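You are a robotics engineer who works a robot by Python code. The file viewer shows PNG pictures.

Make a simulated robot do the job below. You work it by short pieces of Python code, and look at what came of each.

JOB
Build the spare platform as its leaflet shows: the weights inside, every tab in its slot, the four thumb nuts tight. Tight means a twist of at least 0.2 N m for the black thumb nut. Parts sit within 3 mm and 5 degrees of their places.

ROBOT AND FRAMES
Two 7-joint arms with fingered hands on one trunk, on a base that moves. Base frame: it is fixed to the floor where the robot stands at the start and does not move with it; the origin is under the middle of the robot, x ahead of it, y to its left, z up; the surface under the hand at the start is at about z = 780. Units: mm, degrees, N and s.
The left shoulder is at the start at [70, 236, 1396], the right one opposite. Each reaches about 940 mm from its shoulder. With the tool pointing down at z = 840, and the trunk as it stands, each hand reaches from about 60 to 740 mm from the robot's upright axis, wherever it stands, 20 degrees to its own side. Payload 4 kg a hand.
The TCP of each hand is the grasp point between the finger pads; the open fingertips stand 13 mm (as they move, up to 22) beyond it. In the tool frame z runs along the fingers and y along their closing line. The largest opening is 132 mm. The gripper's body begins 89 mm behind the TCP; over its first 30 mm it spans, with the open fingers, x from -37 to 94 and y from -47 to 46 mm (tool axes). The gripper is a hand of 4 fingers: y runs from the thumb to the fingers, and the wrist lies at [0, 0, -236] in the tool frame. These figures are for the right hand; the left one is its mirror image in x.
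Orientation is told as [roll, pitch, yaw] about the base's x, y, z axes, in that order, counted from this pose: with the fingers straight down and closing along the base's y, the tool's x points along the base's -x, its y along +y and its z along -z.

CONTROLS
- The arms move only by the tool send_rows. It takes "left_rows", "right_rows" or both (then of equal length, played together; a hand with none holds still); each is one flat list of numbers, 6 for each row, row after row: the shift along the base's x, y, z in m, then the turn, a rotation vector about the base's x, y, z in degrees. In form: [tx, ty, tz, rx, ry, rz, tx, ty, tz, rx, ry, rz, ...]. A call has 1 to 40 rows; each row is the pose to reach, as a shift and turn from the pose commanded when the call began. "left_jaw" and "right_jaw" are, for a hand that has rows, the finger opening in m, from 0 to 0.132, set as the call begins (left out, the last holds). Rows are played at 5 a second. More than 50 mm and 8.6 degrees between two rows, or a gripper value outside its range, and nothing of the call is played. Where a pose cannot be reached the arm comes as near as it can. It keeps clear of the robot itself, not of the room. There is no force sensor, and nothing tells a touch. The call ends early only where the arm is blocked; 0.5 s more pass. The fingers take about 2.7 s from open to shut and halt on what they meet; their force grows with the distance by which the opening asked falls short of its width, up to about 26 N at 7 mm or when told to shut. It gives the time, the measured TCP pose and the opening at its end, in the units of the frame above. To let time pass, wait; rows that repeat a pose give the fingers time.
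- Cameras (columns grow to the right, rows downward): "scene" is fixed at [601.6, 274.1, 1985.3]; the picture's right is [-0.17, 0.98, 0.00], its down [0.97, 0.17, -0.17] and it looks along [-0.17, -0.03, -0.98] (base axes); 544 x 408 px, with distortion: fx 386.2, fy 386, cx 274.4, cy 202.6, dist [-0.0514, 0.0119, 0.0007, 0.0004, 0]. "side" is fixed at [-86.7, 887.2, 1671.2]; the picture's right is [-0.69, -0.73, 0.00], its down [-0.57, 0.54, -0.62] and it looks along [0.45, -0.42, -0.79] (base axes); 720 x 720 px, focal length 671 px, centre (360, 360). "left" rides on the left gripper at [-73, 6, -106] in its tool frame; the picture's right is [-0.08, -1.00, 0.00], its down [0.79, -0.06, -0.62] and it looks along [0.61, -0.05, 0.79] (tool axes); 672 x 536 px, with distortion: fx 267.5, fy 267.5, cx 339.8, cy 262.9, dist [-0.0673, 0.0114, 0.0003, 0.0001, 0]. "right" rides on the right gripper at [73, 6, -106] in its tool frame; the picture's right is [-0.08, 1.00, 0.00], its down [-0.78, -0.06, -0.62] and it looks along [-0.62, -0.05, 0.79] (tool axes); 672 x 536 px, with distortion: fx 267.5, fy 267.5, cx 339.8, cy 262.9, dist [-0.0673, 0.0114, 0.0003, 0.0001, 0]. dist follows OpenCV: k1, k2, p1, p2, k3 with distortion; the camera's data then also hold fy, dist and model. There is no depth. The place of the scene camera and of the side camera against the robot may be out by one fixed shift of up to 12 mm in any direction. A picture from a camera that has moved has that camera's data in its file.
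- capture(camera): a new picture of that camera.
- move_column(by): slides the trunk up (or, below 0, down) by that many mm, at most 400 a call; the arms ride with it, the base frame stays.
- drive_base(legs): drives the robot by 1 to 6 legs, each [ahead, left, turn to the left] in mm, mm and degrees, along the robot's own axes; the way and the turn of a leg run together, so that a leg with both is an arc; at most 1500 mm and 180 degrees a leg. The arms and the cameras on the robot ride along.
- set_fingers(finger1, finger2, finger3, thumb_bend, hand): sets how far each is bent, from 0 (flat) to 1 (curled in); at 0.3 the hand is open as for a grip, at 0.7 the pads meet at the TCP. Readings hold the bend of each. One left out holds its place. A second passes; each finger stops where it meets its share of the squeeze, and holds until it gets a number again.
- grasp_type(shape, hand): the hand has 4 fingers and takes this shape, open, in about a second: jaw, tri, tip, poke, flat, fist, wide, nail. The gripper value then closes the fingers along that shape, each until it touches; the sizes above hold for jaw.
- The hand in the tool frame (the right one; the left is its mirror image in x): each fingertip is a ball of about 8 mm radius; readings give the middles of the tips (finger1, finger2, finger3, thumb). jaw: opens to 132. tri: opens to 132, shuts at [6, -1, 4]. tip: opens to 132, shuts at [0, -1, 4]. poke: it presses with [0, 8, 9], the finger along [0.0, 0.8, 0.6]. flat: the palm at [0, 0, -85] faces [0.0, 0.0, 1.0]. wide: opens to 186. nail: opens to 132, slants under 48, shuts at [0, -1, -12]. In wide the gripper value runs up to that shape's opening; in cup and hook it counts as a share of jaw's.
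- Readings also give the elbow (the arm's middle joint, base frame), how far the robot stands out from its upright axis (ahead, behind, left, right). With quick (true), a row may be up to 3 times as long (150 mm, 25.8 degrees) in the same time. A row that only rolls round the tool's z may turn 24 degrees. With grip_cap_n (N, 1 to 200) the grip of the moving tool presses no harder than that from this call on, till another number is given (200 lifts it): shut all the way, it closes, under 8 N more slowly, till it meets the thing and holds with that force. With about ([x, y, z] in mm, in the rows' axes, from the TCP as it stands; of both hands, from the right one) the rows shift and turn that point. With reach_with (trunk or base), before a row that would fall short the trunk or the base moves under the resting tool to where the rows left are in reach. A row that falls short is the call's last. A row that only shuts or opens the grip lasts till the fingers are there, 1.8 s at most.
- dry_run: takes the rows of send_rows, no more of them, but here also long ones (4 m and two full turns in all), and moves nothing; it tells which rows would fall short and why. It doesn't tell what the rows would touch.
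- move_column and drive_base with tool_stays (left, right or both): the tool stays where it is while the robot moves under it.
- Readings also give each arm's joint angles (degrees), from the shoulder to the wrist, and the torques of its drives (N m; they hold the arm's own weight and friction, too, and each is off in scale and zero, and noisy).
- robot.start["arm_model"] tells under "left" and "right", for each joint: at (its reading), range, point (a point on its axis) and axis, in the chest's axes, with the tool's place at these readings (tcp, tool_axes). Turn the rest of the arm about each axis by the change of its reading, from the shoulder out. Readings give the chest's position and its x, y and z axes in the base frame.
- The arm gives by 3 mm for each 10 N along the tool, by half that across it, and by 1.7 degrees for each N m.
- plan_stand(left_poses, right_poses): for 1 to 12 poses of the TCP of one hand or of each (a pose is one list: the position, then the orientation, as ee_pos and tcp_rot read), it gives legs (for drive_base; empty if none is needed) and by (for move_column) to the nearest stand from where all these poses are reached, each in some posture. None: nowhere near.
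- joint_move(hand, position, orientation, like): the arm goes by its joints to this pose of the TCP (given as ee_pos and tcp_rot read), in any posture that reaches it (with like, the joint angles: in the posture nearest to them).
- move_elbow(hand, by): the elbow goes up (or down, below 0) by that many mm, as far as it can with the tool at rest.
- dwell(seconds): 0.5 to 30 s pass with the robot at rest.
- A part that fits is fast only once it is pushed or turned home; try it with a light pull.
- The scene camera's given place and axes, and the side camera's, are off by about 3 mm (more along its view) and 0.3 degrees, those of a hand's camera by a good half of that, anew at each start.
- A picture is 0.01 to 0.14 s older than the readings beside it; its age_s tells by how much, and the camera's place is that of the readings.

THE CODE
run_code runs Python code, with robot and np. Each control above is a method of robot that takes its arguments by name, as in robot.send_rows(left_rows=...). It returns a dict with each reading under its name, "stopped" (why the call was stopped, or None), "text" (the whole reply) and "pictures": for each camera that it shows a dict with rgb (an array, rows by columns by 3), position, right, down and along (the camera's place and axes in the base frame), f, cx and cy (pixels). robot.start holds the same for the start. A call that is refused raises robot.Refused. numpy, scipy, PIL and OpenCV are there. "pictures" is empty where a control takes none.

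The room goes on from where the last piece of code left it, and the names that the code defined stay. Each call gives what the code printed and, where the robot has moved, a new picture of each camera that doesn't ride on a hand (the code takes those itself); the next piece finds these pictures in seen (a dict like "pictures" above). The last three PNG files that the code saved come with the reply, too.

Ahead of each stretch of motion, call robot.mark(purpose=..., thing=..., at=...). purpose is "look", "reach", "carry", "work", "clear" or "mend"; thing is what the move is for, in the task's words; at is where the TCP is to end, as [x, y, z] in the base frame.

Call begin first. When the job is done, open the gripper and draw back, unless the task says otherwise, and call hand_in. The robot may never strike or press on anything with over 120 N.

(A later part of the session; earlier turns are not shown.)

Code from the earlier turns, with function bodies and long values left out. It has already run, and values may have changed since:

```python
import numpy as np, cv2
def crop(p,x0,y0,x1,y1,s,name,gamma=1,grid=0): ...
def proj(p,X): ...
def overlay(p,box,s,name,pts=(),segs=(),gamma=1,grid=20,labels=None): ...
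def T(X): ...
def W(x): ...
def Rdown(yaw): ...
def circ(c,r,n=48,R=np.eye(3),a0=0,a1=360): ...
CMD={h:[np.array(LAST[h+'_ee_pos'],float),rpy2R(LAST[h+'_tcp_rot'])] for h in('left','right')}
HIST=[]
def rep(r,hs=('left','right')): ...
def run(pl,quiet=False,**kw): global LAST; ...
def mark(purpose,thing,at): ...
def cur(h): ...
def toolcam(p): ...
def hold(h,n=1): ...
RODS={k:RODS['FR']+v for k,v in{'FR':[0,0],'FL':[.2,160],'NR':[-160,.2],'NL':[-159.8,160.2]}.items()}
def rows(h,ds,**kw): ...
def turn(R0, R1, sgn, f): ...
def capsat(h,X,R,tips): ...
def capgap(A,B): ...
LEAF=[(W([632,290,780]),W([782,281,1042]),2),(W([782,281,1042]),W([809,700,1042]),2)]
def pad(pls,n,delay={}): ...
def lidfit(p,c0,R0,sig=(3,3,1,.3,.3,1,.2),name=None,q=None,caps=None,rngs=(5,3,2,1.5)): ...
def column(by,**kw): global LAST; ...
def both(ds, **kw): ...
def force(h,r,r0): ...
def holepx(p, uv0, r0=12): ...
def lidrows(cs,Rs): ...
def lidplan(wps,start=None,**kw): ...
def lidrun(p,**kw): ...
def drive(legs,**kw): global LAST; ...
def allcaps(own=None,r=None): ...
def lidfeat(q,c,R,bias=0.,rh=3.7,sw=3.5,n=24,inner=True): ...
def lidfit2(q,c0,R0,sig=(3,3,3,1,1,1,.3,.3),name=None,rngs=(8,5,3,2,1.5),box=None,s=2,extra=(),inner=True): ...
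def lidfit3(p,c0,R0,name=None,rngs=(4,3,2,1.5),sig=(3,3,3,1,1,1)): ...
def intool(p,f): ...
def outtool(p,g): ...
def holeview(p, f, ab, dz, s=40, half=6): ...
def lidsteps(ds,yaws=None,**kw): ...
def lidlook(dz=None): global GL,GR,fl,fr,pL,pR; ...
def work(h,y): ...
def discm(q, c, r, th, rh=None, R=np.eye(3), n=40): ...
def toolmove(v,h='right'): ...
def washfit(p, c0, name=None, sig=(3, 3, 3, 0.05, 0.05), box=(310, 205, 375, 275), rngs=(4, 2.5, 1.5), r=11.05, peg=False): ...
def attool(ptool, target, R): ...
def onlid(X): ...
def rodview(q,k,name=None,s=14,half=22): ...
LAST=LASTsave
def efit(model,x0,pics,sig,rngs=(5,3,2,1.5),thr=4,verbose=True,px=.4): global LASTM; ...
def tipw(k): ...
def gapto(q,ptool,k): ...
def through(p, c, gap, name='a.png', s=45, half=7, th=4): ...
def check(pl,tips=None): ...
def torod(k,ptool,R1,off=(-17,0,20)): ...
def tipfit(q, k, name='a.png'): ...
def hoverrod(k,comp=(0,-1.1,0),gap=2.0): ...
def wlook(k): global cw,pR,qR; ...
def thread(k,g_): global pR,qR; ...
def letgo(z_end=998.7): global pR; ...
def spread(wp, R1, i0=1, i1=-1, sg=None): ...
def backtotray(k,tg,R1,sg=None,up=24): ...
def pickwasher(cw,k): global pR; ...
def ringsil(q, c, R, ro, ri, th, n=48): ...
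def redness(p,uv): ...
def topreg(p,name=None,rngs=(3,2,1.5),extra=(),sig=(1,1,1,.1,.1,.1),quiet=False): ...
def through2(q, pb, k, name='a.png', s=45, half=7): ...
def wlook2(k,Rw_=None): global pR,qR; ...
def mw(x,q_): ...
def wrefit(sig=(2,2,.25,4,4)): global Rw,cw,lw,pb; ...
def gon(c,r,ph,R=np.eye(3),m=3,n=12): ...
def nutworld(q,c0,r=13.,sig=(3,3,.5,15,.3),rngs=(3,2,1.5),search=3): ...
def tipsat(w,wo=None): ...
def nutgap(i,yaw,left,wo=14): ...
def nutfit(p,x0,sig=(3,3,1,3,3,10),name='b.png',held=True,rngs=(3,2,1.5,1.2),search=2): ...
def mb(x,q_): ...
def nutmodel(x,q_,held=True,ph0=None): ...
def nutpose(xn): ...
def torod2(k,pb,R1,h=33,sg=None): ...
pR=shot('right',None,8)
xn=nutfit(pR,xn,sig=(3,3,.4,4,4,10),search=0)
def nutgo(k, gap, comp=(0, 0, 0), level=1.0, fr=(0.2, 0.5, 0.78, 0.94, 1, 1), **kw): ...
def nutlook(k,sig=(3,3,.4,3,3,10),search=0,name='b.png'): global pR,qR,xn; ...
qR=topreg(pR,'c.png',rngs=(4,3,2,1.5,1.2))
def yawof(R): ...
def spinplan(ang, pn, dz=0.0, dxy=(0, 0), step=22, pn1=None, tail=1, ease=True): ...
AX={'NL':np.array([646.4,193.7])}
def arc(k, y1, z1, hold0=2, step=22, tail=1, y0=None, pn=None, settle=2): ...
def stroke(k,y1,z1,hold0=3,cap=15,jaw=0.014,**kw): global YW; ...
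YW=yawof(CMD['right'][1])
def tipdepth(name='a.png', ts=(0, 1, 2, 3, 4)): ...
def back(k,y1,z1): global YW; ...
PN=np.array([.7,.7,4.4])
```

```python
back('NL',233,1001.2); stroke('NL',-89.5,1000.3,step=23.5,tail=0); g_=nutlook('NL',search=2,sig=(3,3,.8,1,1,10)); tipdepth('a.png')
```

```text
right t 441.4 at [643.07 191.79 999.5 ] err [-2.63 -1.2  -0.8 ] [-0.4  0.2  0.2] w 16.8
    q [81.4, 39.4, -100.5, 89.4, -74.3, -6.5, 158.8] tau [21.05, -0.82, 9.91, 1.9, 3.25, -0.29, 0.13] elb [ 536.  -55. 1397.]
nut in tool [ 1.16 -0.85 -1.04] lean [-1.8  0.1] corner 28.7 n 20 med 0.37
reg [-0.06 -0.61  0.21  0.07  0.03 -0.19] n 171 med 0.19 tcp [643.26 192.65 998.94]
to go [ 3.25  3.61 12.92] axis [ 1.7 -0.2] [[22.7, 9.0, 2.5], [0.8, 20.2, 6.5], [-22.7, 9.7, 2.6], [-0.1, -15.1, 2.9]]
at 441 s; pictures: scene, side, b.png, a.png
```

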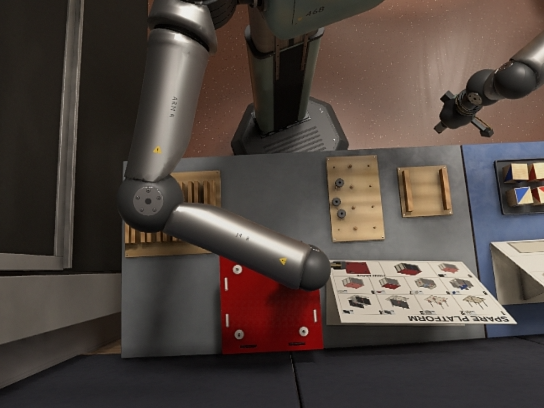

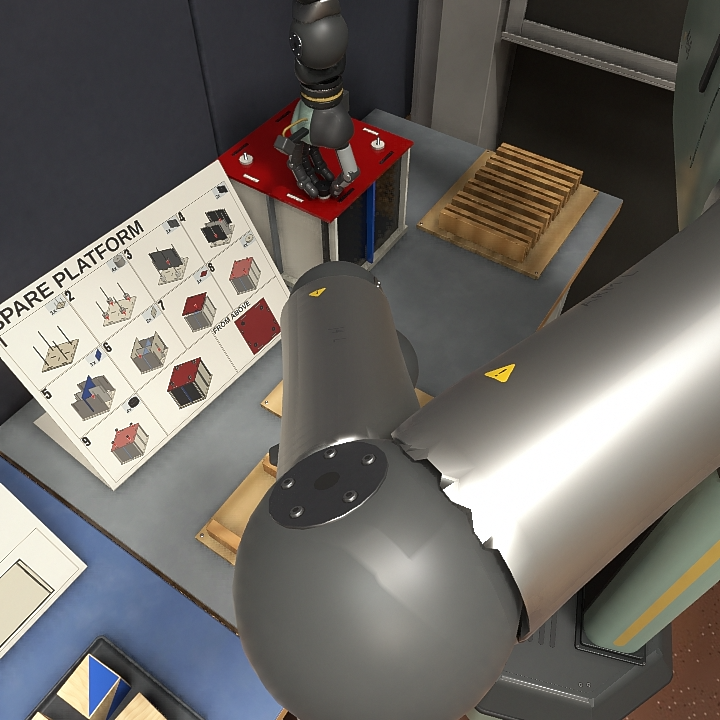

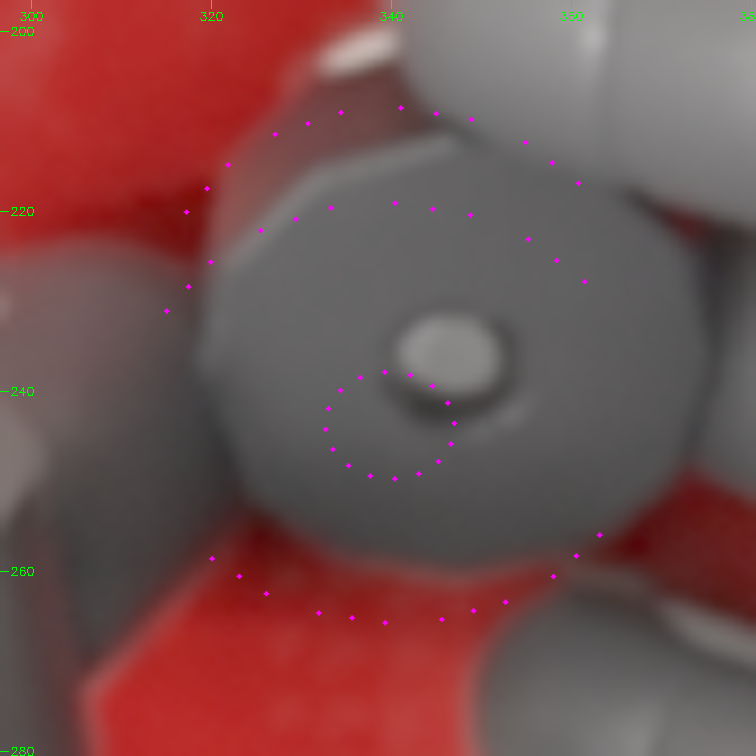

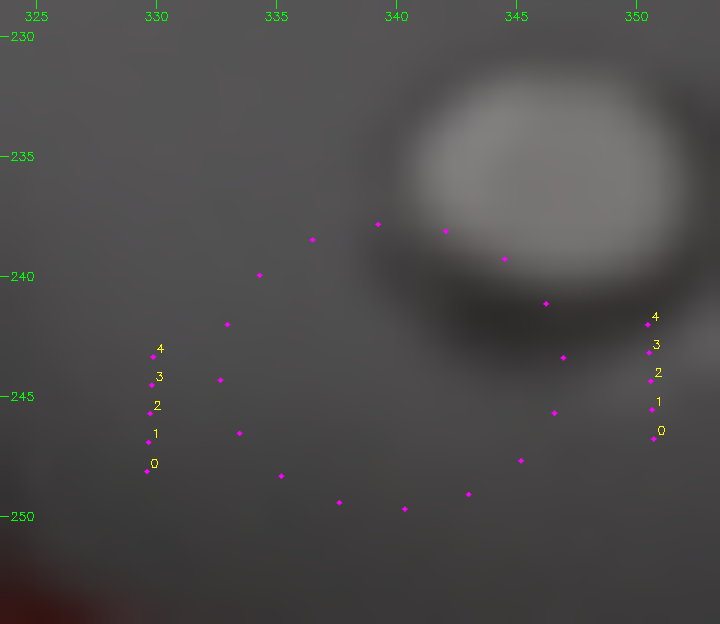

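```python
xn=nutfit(pR,[4.7,2.5,-1,0,0,0],sig=(3,3,.8,1,1,10),search=2); print(gapto(qR,nutpose(xn)[1],'NL')); tipdepth('a.png')
for i in range(6):
    r_=robot.capture(camera='right'); print(r_.get('time'),r_.get('right_joint torques'))
print([k for k in r_.keys()]); print(r_['text'][:1500])
print([ (h['time'],h['right_joint torques'][6]) for h,_ in HIST[-30:]])
```

```text
nut in tool [ 4.56  2.93 -1.35] lean [ 0.2 -0.2] corner 3.5 n 43 med 0.25
[-0.    0.26 12.64]
None None
None None
None None
None None
None None
None None
['stopped', 'text', 'taken', 'pictures']
taken
[(362.1, 0.04), (366.8, 0.09), (368.3, -0.01), (369.6, -0.07), (370.9, -0.03), (374.7, 0.07), (376.1, -0.07), (376.8, 0.0), (378.3, 0.02), (380.2, 0.07), (384.2, -0.01), (386.0, 0.01), (387.5, 0.03), (389.0, 0.01), (392.7, 0.03), (394.0, 0.03), (395.1, 0.03), (395.8, 0.02), (396.7, -0.01), (397.4, -0.05), (399.7, 0.09), (402.1, 0.04), (407.0, 0.05), (411.9, 0.0), (417.0, 0.02), (421.7, 0.03), (426.8, 0.07), (431.6, 0.05), (436.7, 0.01), (441.4, 0.13)]
at 441 s; pictures: b.png, a.png
```

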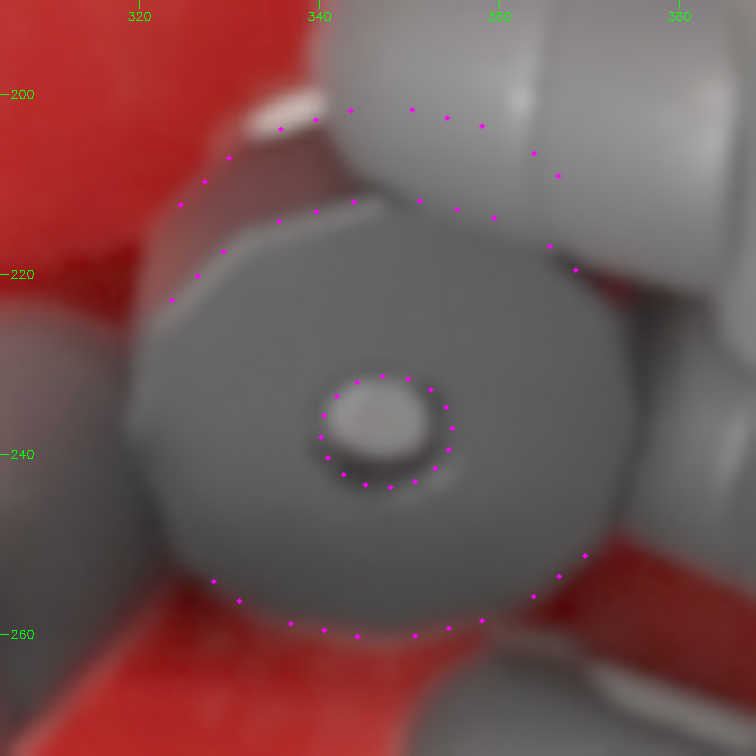

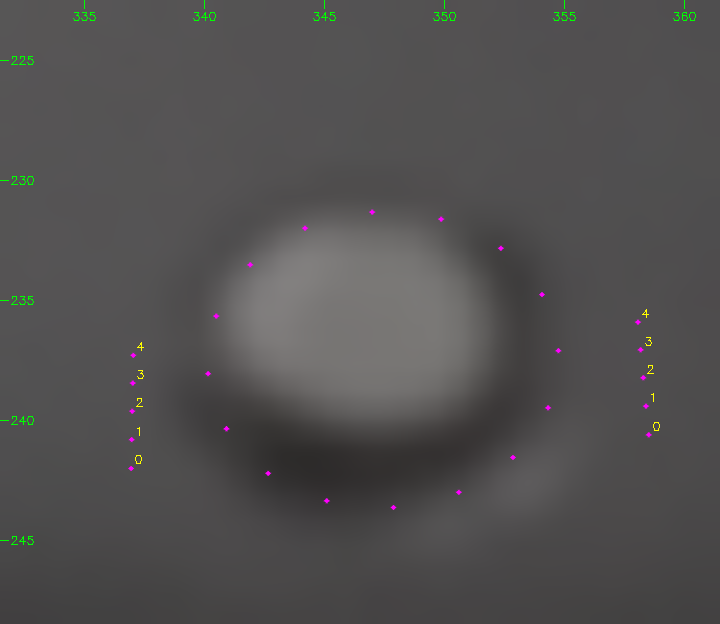

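```python
PN=np.array([.7,1.0,4.4])
back('NL',-18,1000.2); xn=np.array([0,1,-1,0,0,15.]); g_=nutlook('NL',search=2,sig=(3,3,.8,1,1,10),name='a.png'); rep(LAST,['right'])
r=run(hold('right',7),right_jaw=0.0,grip_cap_n=200); g_=nutlook('NL',search=2,sig=(3,3,.8,1,1,10))
```

```text
nut in tool [-0.15  0.78 -0.84] lean [-0.1 -0.7] corner 12.8 n 47 med 0.08
reg [ 0.21 -0.13  0.72  0.09  0.07 -0.25] n 135 med 0.35 tcp [645.92 196.63 999.55]
to go [-0.4   0.1  12.51] axis [ 0.7 -0.2] [[23.5, 25.2, 5.4], [-0.2, 26.5, 5.7], [-23.0, 24.6, 4.6], [0.1, -26.2, 3.2]]
right t 444.5 at [645.22 195.82 998.4 ] err [-1.54  3.29 -1.8 ] [-0.22 -0.03 -0.  ] w 35.5
    q [86.7, 38.1, -108.9, 90.2, -69.1, -2.9, 89.6] tau [20.16, 2.55, 7.42, 1.49, -0.01, 0.05, 0.03] elb [ 535.  -45. 1419.]
right t 447.0 at [646.18 191.91 997.9 ] err [-0.58 -0.62 -2.3 ] [-0.19  0.06 -0.1 ] w 11.2
    q [86.6, 38.3, -108.9, 90.3, -69.1, -3.0, 89.6] tau [21.85, 0.39, 9.29, 1.83, 1.81, 0.03, 0.01] elb [ 538.  -51. 1416.]
nut in tool [-0.22  4.29 -1.07] lean [ 0.1 -1.2] corner 10.5 n 28 med 0.19
reg [-0.44  0.21  0.21  0.13 -0.02 -0.22] n 131 med 0.41 tcp [645.03 193.2  998.53]
to go [-0.76  0.3  13.3 ] axis [ 1.  -0.6] [[22.9, -8.3, -0.9], [-0.3, 21.9, 4.6], [-23.6, -8.2, -0.9], [-0.1, -14.9, 2.5]]
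at 447 s; pictures: scene, side, a.png, b.png
```

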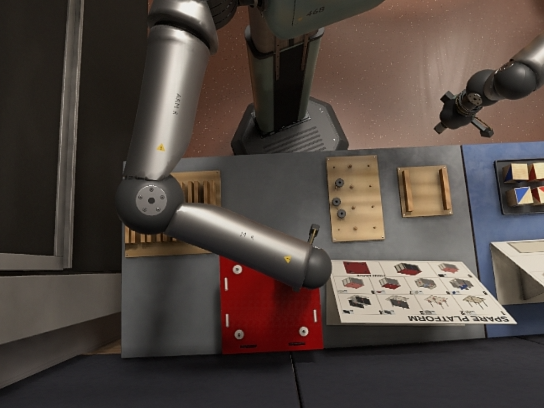

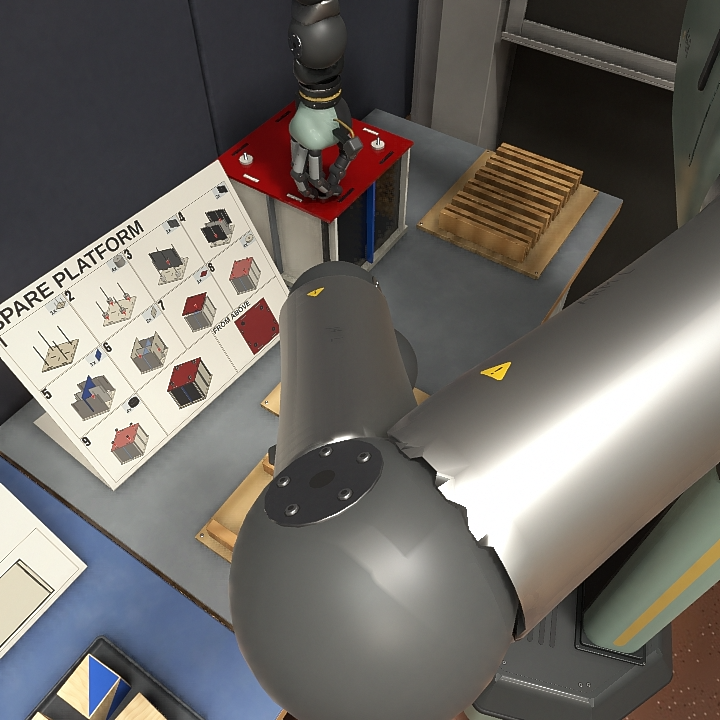

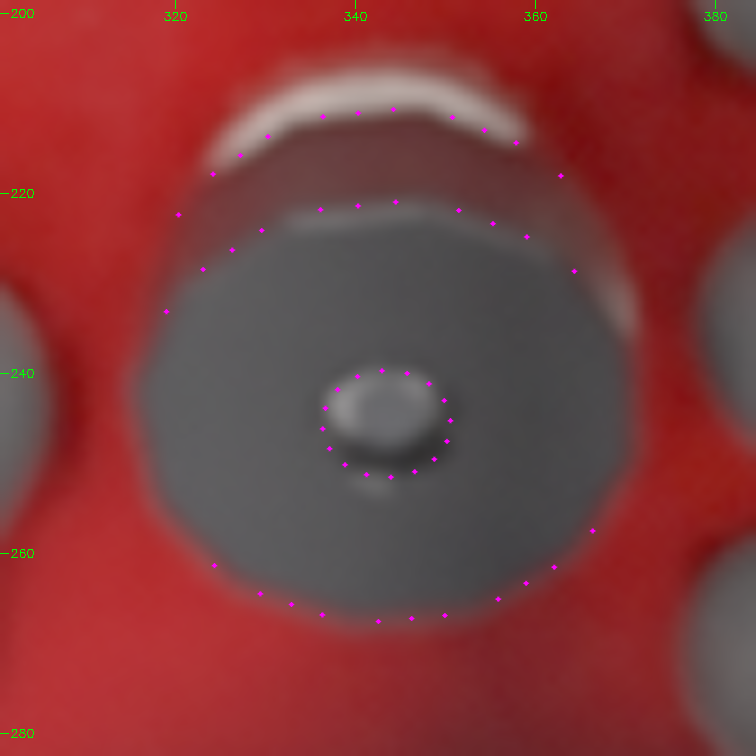

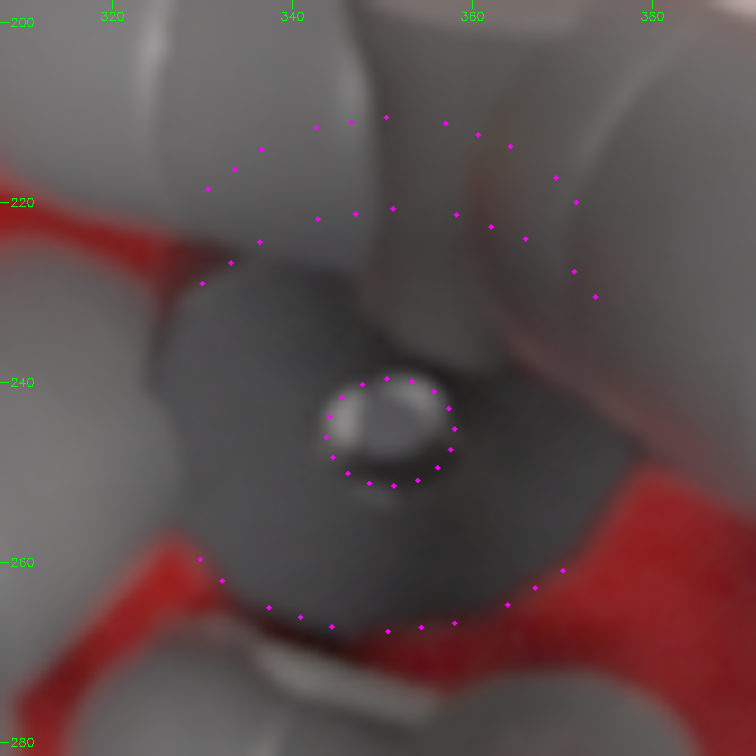

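```python
PN=np.array([.6,4.4,4.4])
r=run(arc('NL',-30,1001.2,hold0=1,step=4,tail=1)); YW=-30
g_=nutlook('NL',search=0,sig=(3,3,.8,1,1,10))
def twist(n=3):
    global LAST
    v=[LAST['right_joint torques']]
    for i in range(n): LAST=robot.dwell(seconds=.5); v.append(LAST['right_joint torques'])
    v=np.array(v); print('tau5-7',v[:,4:].mean(0).round(2),v[:,6]); return v[:,6].mean()
```

```text
right t 448.7 at [644.49 190.35 999.5 ] err [-0.23  0.76 -1.7 ] [-0.05 -0.09 -0.3 ] w 9.6
    q [86.1, 39.0, -108.2, 90.8, -69.3, -3.6, 101.5] tau [21.13, -0.11, 9.64, 2.32, 0.93, 0.72, 0.1] elb [ 535.  -51. 1414.]
nut in tool [ 0.42  3.42 -1.26] lean [ 0.3 -1.1] corner 2.6 n 19 med 0.33
reg [-0.14  0.26 -0.2   0.05  0.01 -0.1 ] n 115 med 0.35 tcp [645.18 191.58 998.96]
to go [-0.69  2.82 12.67] axis [ 0.9 -0.8] [[23.6, -8.9, -0.7], [0.1, 24.1, 6.0], [-23.2, -9.1, -0.4], [0.1, -13.5, 2.1]]
at 449 s; pictures: scene, side, b.png
```

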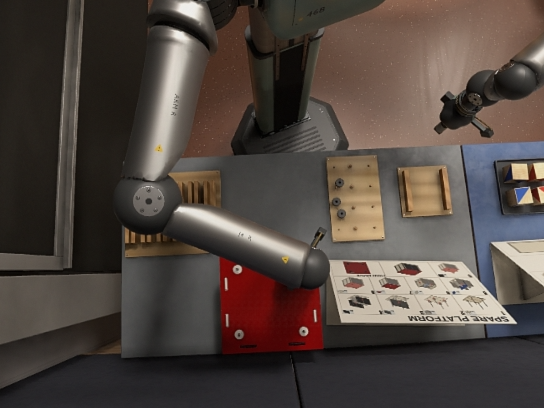

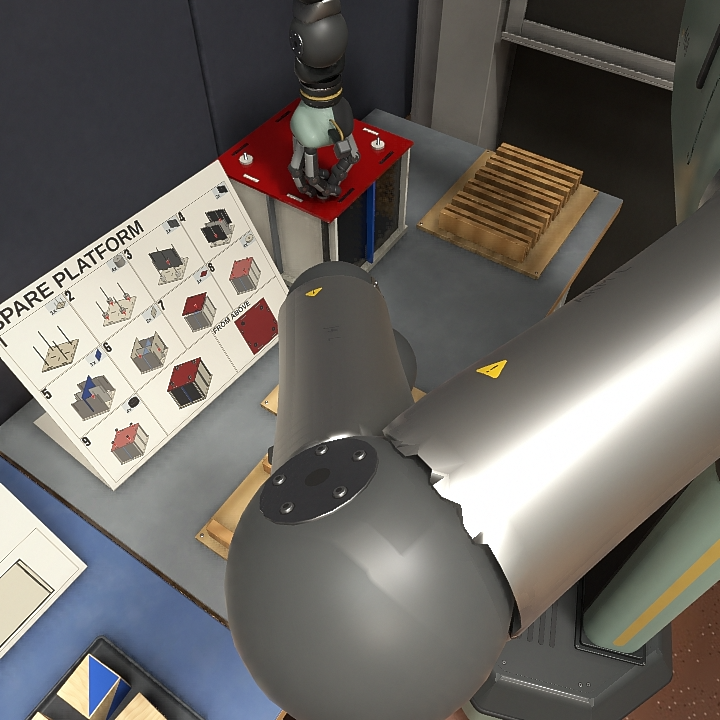

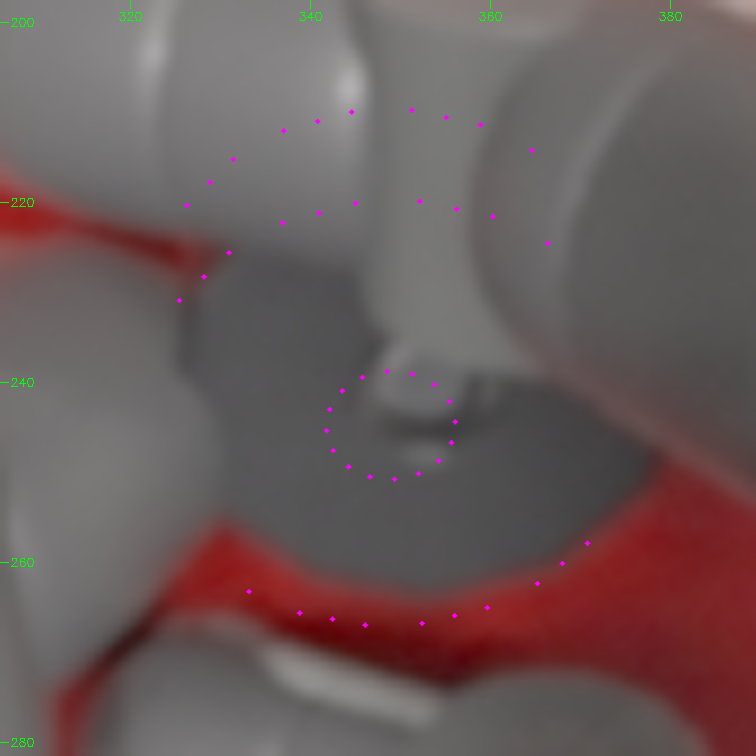

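```python
t_=twist(4); print(LAST['right_fingertips'],LAST['right_gripper_width']); print(LAST['text'][:1800])
xn=np.array([2.2,5.3,-1.2,0,0,0]); g_=nutlook('NL',search=1,sig=(2,2,.3,.5,.5,10)); crop(pR,200,120,480,340,4,'a.png',.7,20);
```

```text
tau5-7 [0.95 0.76 0.07] [0.1  0.03 0.12 0.03 0.08]
[[23.6, -8.9, -0.7], [0.1, 24.1, 6.0], [-23.2, -9.1, -0.4], [0.1, -13.5, 2.1]] 8.4
time: 450.7
left_ee_pos: [153.9, 651.7, 985.6]
left_tcp_rot: [0.2, -0.1, 52.7]
left_gripper_width: 46.2
left_shape: fingers
left_bend: [0.33, 0.33, 0.33, 0.99]
left_fingertips: [[-22.6, 68.4, 9.2], [-0.4, 67.3, 8.3], [23.3, 68.2, 9.7], [0.3, 27.1, -31.4]]
left_joint angles: [90.5, 56.1, -124.1, 128.3, -62.3, -20.1, -92.6]
left_joint torques: [12.77, -0.17, 6.19, 2.47, -0.02, -0.03, -0.03]
left_elbow: [-27.5, 823.2, 1430.3]
right_ee_pos: [586.3, 328.5, 999.8]
right_tcp_rot: [-0.1, -0.2, -17.5]
right_gripper_width: 8.4
right_shape: jaw
right_bend: [0.78, 0.6, 0.78, 0.66]
right_fingertips: [[23.6, -8.9, -0.7], [0.1, 24.1, 6.0], [-23.2, -9.1, -0.4], [0.1, -13.5, 2.1]]
right_joint angles: [86.1, 39.0, -108.2, 90.7, -69.3, -3.6, 101.5]
right_joint torques: [21.76, -0.78, 9.29, 3.11, 0.89, 0.82, 0.08]
right_elbow: [533.7, 67.0, 1415.7]
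trunk travel left (down, up): [-925.0, 15.0]
robot x, y, heading: [-1.0, 238.3, 32.4]
stands out: [604.0, 288.0, 586.0, 512.0]
chest position: [6.4, 242.4, 1446.6]
chest axes: [[0.8442, 0.5361, -0.0039], [-0.5361, 0.8442, 0.0006], [0.0036, 0.0016, 1.0]]
nut in tool [ 2.44  5.51 -1.22] lean [ 0.1 -0. ] corner 0.1 n 27 med 0.18
reg [-0.08  0.29 -0.26  0.08  0.02 -0.14] n 115 med 0.35 tcp [645.28 191.63 999.22]
to go [ 0.09 -0.21 12.47] axis [ 0.1 -0.2] [[23.6, -8.9, -0.7], [0.1, 24.1, 6.0], [-23.2, -9.1, -0.4], [0.1, -13.5, 2.1]]
at 451 s; pictures: scene, side, b.png, a.png
```

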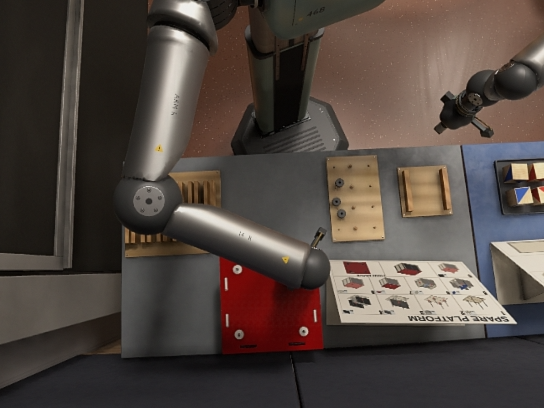

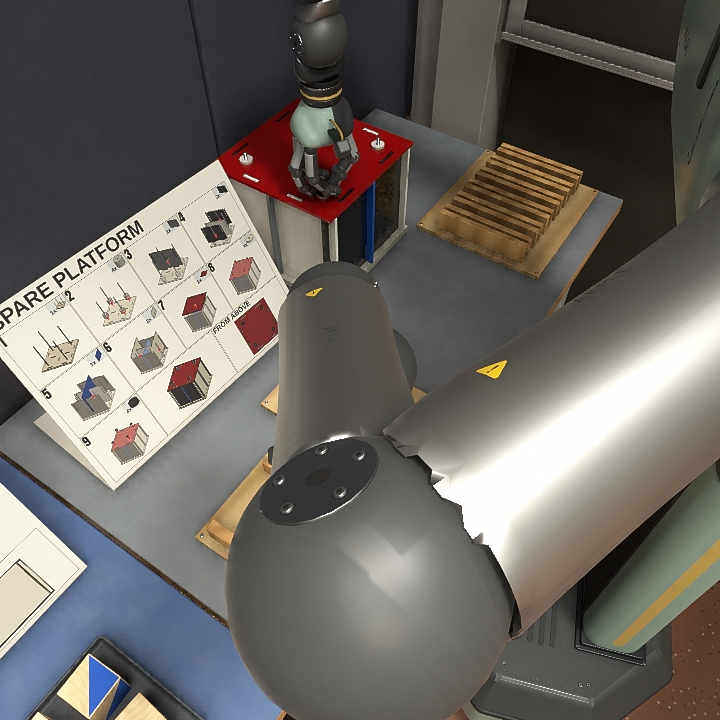

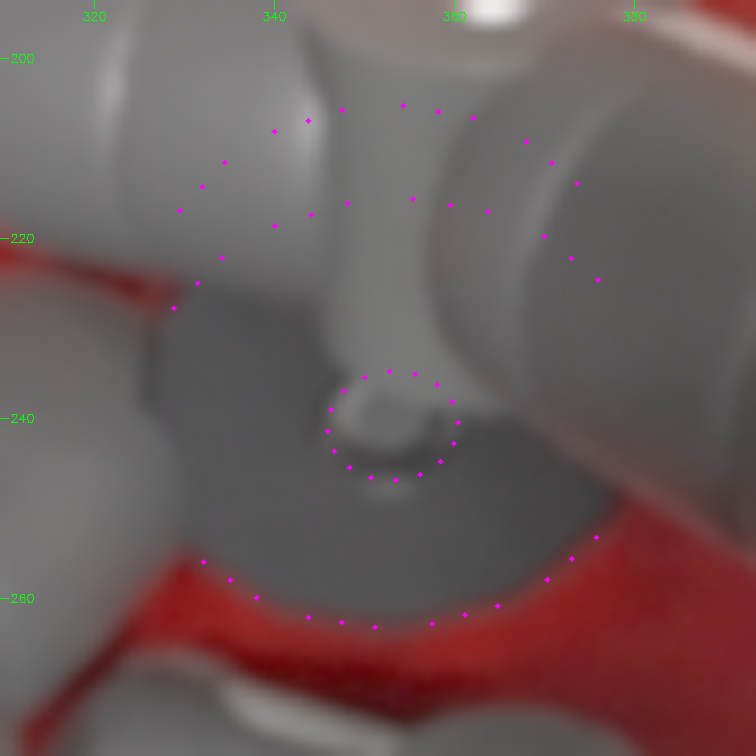

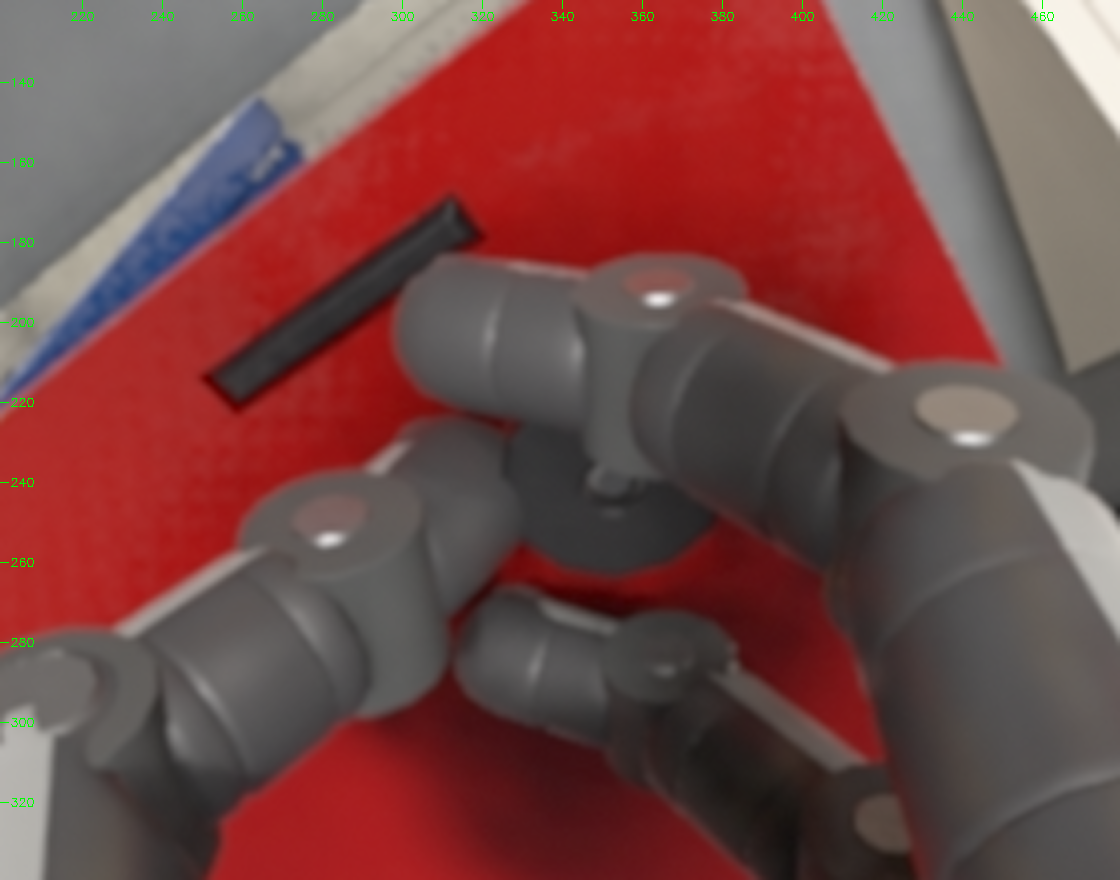

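```python
PN=np.array([7.8,.6,4.4])
tt=[[23,74,5],[0,74,5],[-23,103,-8],[0,-76,4]]
pl=arc('NL',30,1010.5,hold0=0,step=20,tail=0,settle=4); X,Rm=pl['right']
pl={'right':(np.vstack([[CMD['right'][0]]*4,X]),np.concatenate([[CMD['right'][1]]*4,Rm]))}
print(np.round([T(x) for x in pl['right'][0]],1))
print('leaflet',[round(capgap(LEAF,capsat('right',W([646,197,1000]),Rdown(y),tt))) for y in range(-90,91,30)])
mark('work','black thumb nut',np.r_[RODS['NL'],1000])
r=run(pl,right_jaw=0.04); YW=30
r=robot.grasp_type(shape='tri',hand='right'); LAST=r; print(r['right_fingertips'],r['right_bend'],r['right_gripper_width'])
xn=np.array([7,.4,10,0,0,0]); g_=nutlook('NL',search=2,sig=(2,2,1.5,.5,.5,10)); crop(pR,100,100,620,400,2,'a.png',.7,20);
```

```text
[[ 644.7  189.6 1001.2]
 [ 644.7  189.6 1001.2]
 [ 644.7  189.6 1001.2]
 [ 644.7  189.6 1001.2]
 [ 647.4  190.7 1002.8]
 [ 650.1  193.3 1005.8]
 [ 651.9  195.9 1009. ]
 [ 653.5  197.1 1010.5]]
leaflet [59, 45, 29, 72, 118, 118, 80]
Traceback (most recent call last):
  File "code281", line 8, in <module>
    r=run(pl,right_jaw=0.04); YW=30
  File "code15", line 48, in run
    r=robot.send_rows(**{h+'_rows':torows(h,*pl[h]) for h in pl},**kw); LAST=r
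Refused: row 5 steps farther than a row can; nothing moved
at 451 s; pictures: scene, side
```

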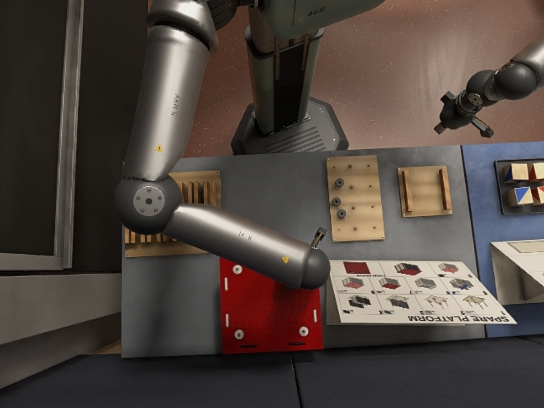

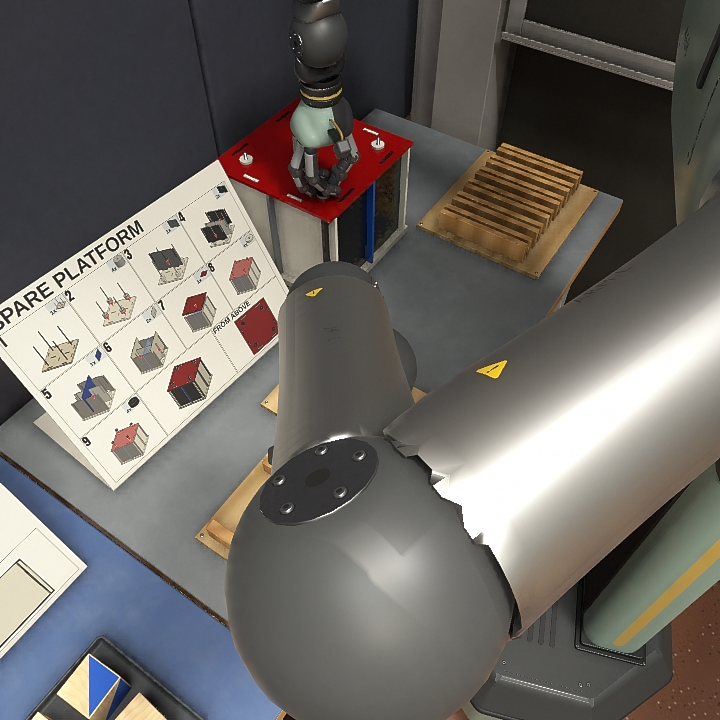

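```python
def axpose(k,y,z,pn): return W(np.r_[AX[k],z])-(Rdown(y)@np.asarray(pn,float))*[1,1,0]
P0=np.array([.6,4.4,0]); P1=np.array([.7,1.,0])
ys=[-30]*3+[-25,-17,-9,-1,7,15,22,27.5,30]; fs=[0,0,0,0,0,0,.1,.3,.55,.8,.95,1]; zs=[1001.2,1001.2,1001.4,1002.5,1004,1006,1007.5,1009,1010,1010.5,1010.5,1010.5]
pns=[P0,P0*.6+P1*.4,P0*.2+P1*.8]+[P1+(PN-P1)*f for f in fs[3:]]
pl={'right':(np.array([axpose('NL',y,z,p_) for y,z,p_ in zip(ys,zs,pns)]),np.array([Rdown(y) for y in ys]))}
r=run(pl,right_jaw=0.04); YW=30
r=robot.grasp_type(shape='tri',hand='right'); LAST=r; print(r['right_fingertips'],r['right_bend'],r['right_gripper_width'])
xn=np.array([7,.4,10,0,0,0]); g_=nutlook('NL',search=2,sig=(2,2,1.5,.5,.5,10)); crop(pR,100,100,620,400,2,'a.png',.7,20);
```

```text
right t 454.8 at [ 652.14  198.76 1010.1 ] err [-1.31  1.68 -0.4 ] [ 0.   0.  -0.1] w 40.0
    q [91.5, 36.1, -115.7, 89.8, -65.1, 1.1, 43.4] tau [20.1, 0.78, 7.06, 0.81, 0.02, 0.14, 0.03] elb [ 540.  -37. 1443.]
[[23.0, 72.4, 4.1], [0.0, 71.0, 5.5], [-23.5, 95.7, -6.6], [0.4, -73.5, 3.8]] [0.31, 0.31, 0.09, 0.32] 130.5
nut in tool [6.72 0.44 9.47] lean [ 0.1 -0.1] corner 1.3 n 49 med 0.13
reg [ 0.01 -0.1   0.76  0.04  0.22 -0.17] n 176 med 0.33 tcp [ 651.91  200.38 1010.56]
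to go [ 0.27 -0.1  11.79] axis [-0.1  0.1] [[23.0, 72.4, 4.1], [0.0, 71.0, 5.5], [-23.5, 95.7, -6.6], [0.4, -73.5, 3.8]]
at 456 s; pictures: scene, side, b.png, a.png
```

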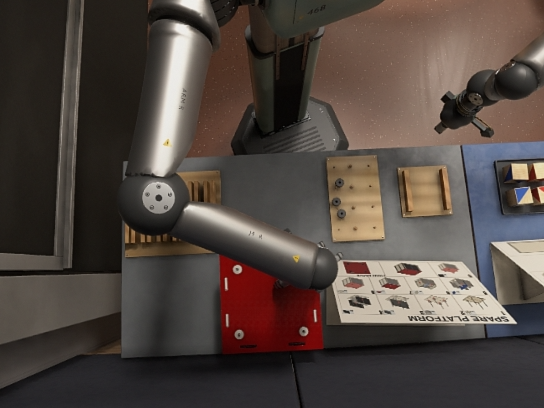

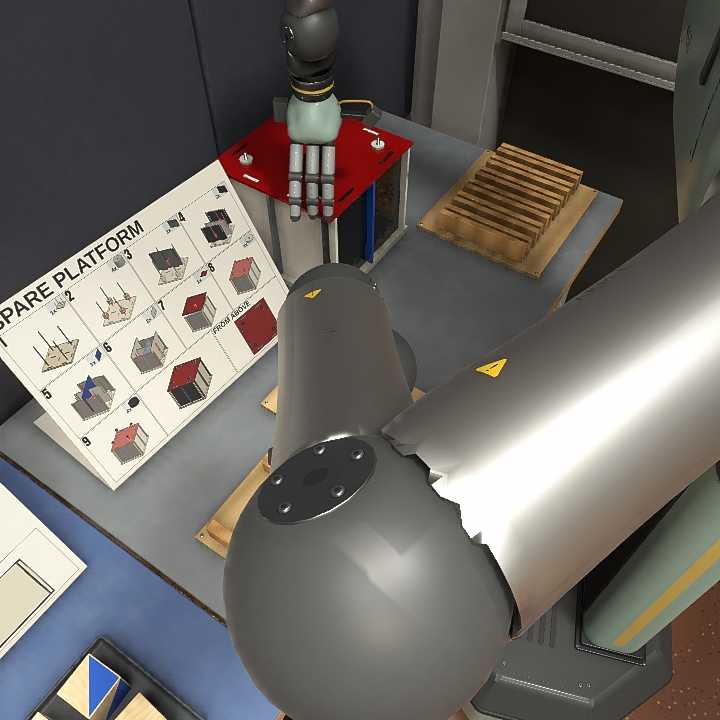

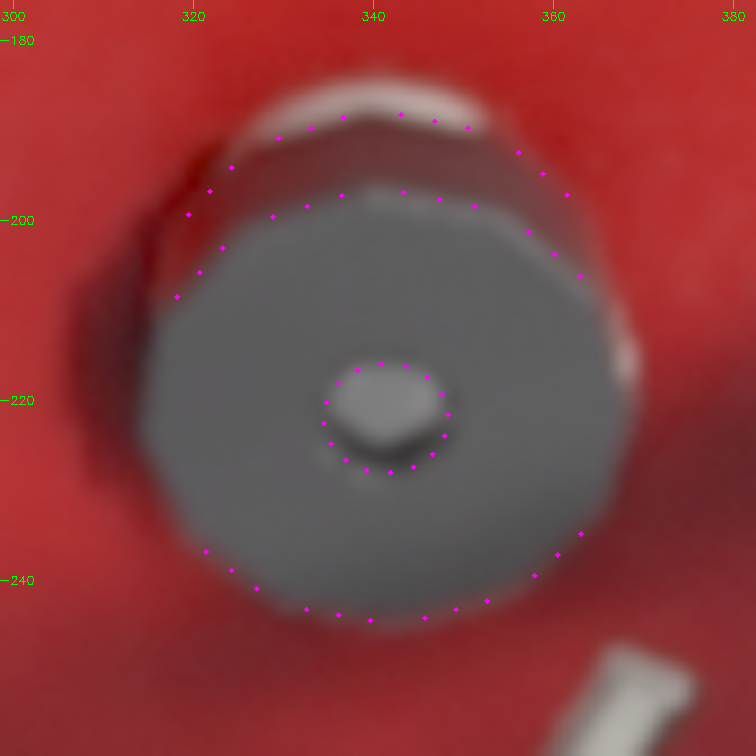

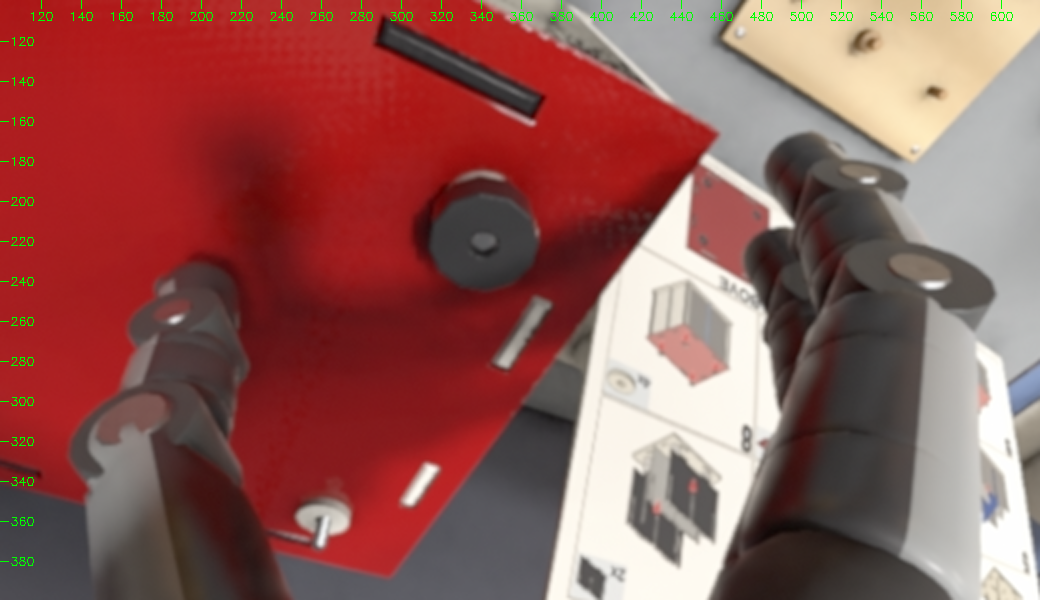

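```python
r=rows('right',[(0,0,0)]*4+[(0,0,-1),(0,0,-3),(0,0,-5.5),(0,0,-8),(0,0,-9.3)],right_jaw=0.04); print(r['right_fingertips'])
r=run(hold('right',7),right_jaw=0.0,grip_cap_n=200)
xn=np.array([7,1,0,0,0,1.]); g_=nutlook('NL',search=2,sig=(2,2,.8,.5,.5,10)); crop(pR,240,140,460,320,4,'a.png',.7,20); print(r['right_bend'])
```

```text
right t 459.6 at [ 651.93  200.55 1001.1 ] err [-1.52  3.47 -0.1 ] [ 0.   0.  -0.2] w 40.6
    q [90.4, 35.7, -115.8, 88.9, -64.3, 0.6, 43.1] tau [20.06, 1.42, 6.88, 1.9, 0.01, -0.03, -0.03] elb [ 543.  -34. 1438.]
[[22.6, 28.7, 5.4], [-0.1, 28.2, 5.6], [-23.3, 100.0, -9.6], [-0.7, -29.8, 2.7]]
right t 462.9 at [ 651.82  200.06 1000.6 ] err [-1.63  2.98 -0.6 ] [ 0.09  0.05 -0.5 ] w 16.4
    q [90.3, 35.7, -115.8, 88.9, -64.3, 0.6, 43.3] tau [22.39, 0.34, 8.11, 1.33, 0.37, 0.26, -0.15] elb [ 542.  -32. 1437.]
nut in tool [6.6  0.36 0.08] lean [0.1 0. ] corner 29.9 n 43 med 0.16
reg [-0.36  0.05 -0.42  0.08  0.15 -0.18] n 148 med 0.24 tcp [ 652.31  200.32 1000.16]
to go [-0.27 -0.03 12.81] axis [-0.2  0. ] [[23.5, 9.6, 5.3], [0.2, 17.4, 5.2], [-23.0, 86.1, 0.9], [0.2, -16.8, 3.3]]
[0.7, 0.65, 0.18, 0.64]
at 463 s; pictures: scene, side, b.png, a.png
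```

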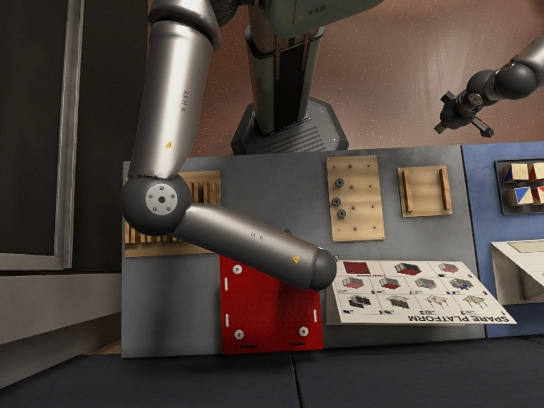

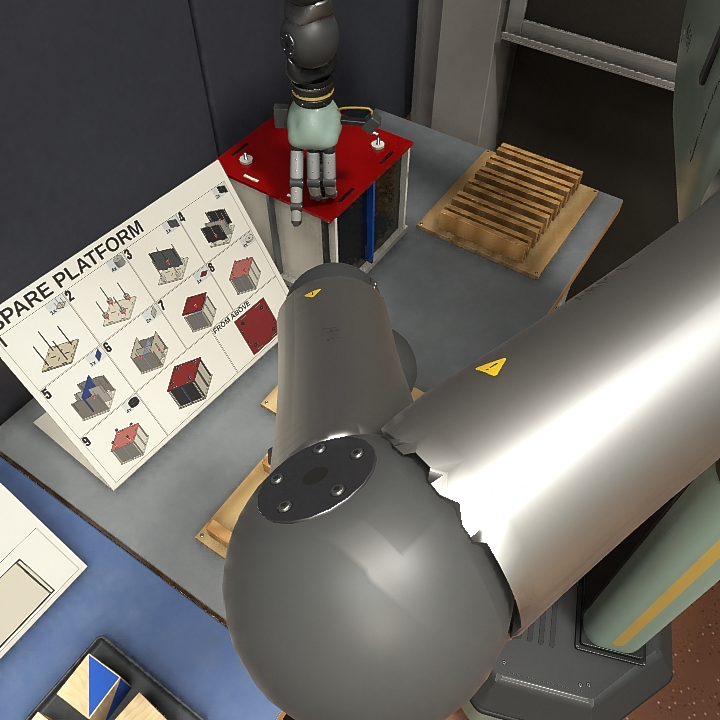

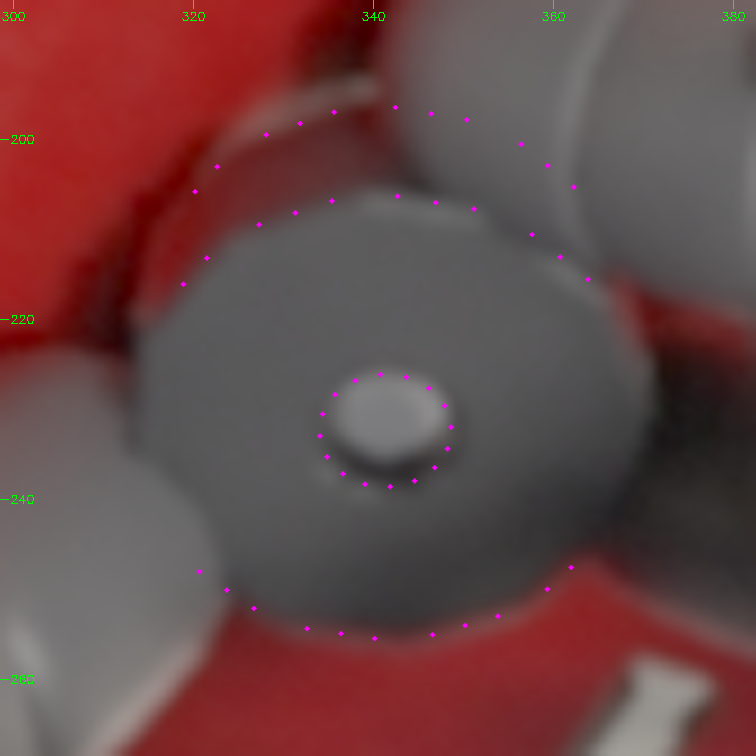

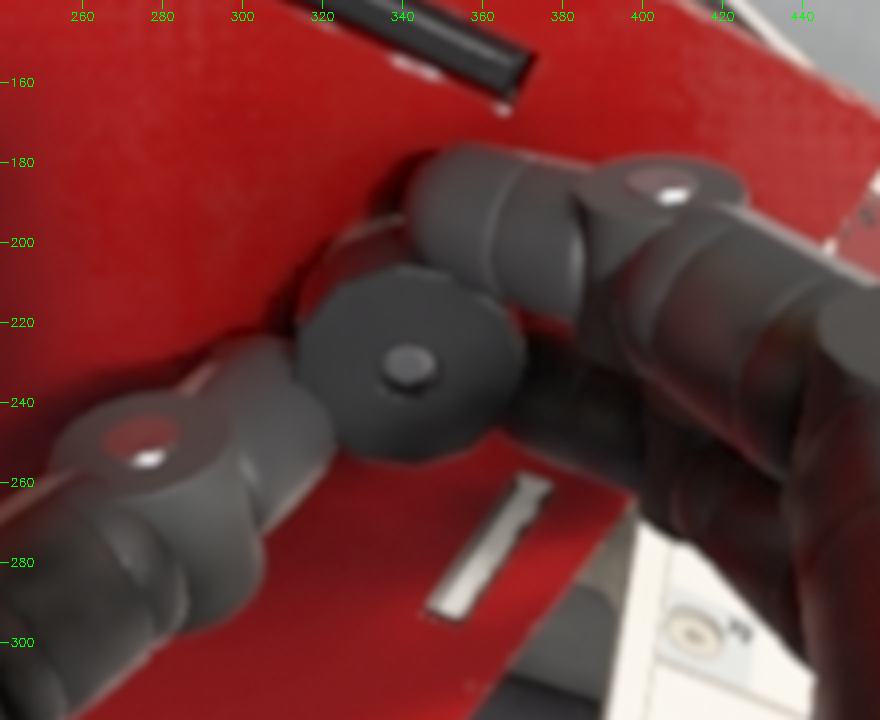

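```python
PH=[]
def tighten(k,da,z=None,step=4,look=True):
    global YW,xn
    z=cur('right')[2] if z is None else z
    r=run(arc(k,YW-da,z,hold0=0,step=step,tail=0)); YW-=da
    if look: nutlook(k,search=1,sig=(2,2,.5,.5,.5,10)); print('nut phase in the room',round((YW-xn[5])%30,1))
    return r
print('nut phase in the room',round((YW-xn[5])%30,1)); tighten('NL',12);
```

```text
nut phase in the room 0.1
right t 464.0 at [ 653.01  198.97 1000.9 ] err [-0.99  3.43 -0.3 ] [ 0.03 -0.1   0.2 ] w 16.4
    q [89.0, 36.4, -113.5, 88.7, -65.6, -0.5, 53.8] tau [22.27, 1.58, 8.11, 0.82, 0.51, -0.02, 0.04] elb [ 542.  -38. 1431.]
nut in tool [ 6.44  0.25 -0.1 ] lean [ 0.1 -0.2] corner 19.5 n 44 med 0.26
reg [-0.29 -0.3  -0.44  0.18  0.08 -0.2 ] n 193 med 0.26 tcp [652.69 199.08 999.82]
to go [-0.46 -0.01 12.99] axis [0.2 0.2] [[22.9, 7.5, 3.9], [0.1, 16.8, 3.8], [-23.0, 86.1, 0.9], [-0.2, -17.4, 2.4]]
nut phase in the room 28.5
at 464 s; pictures: scene, side, b.png
```

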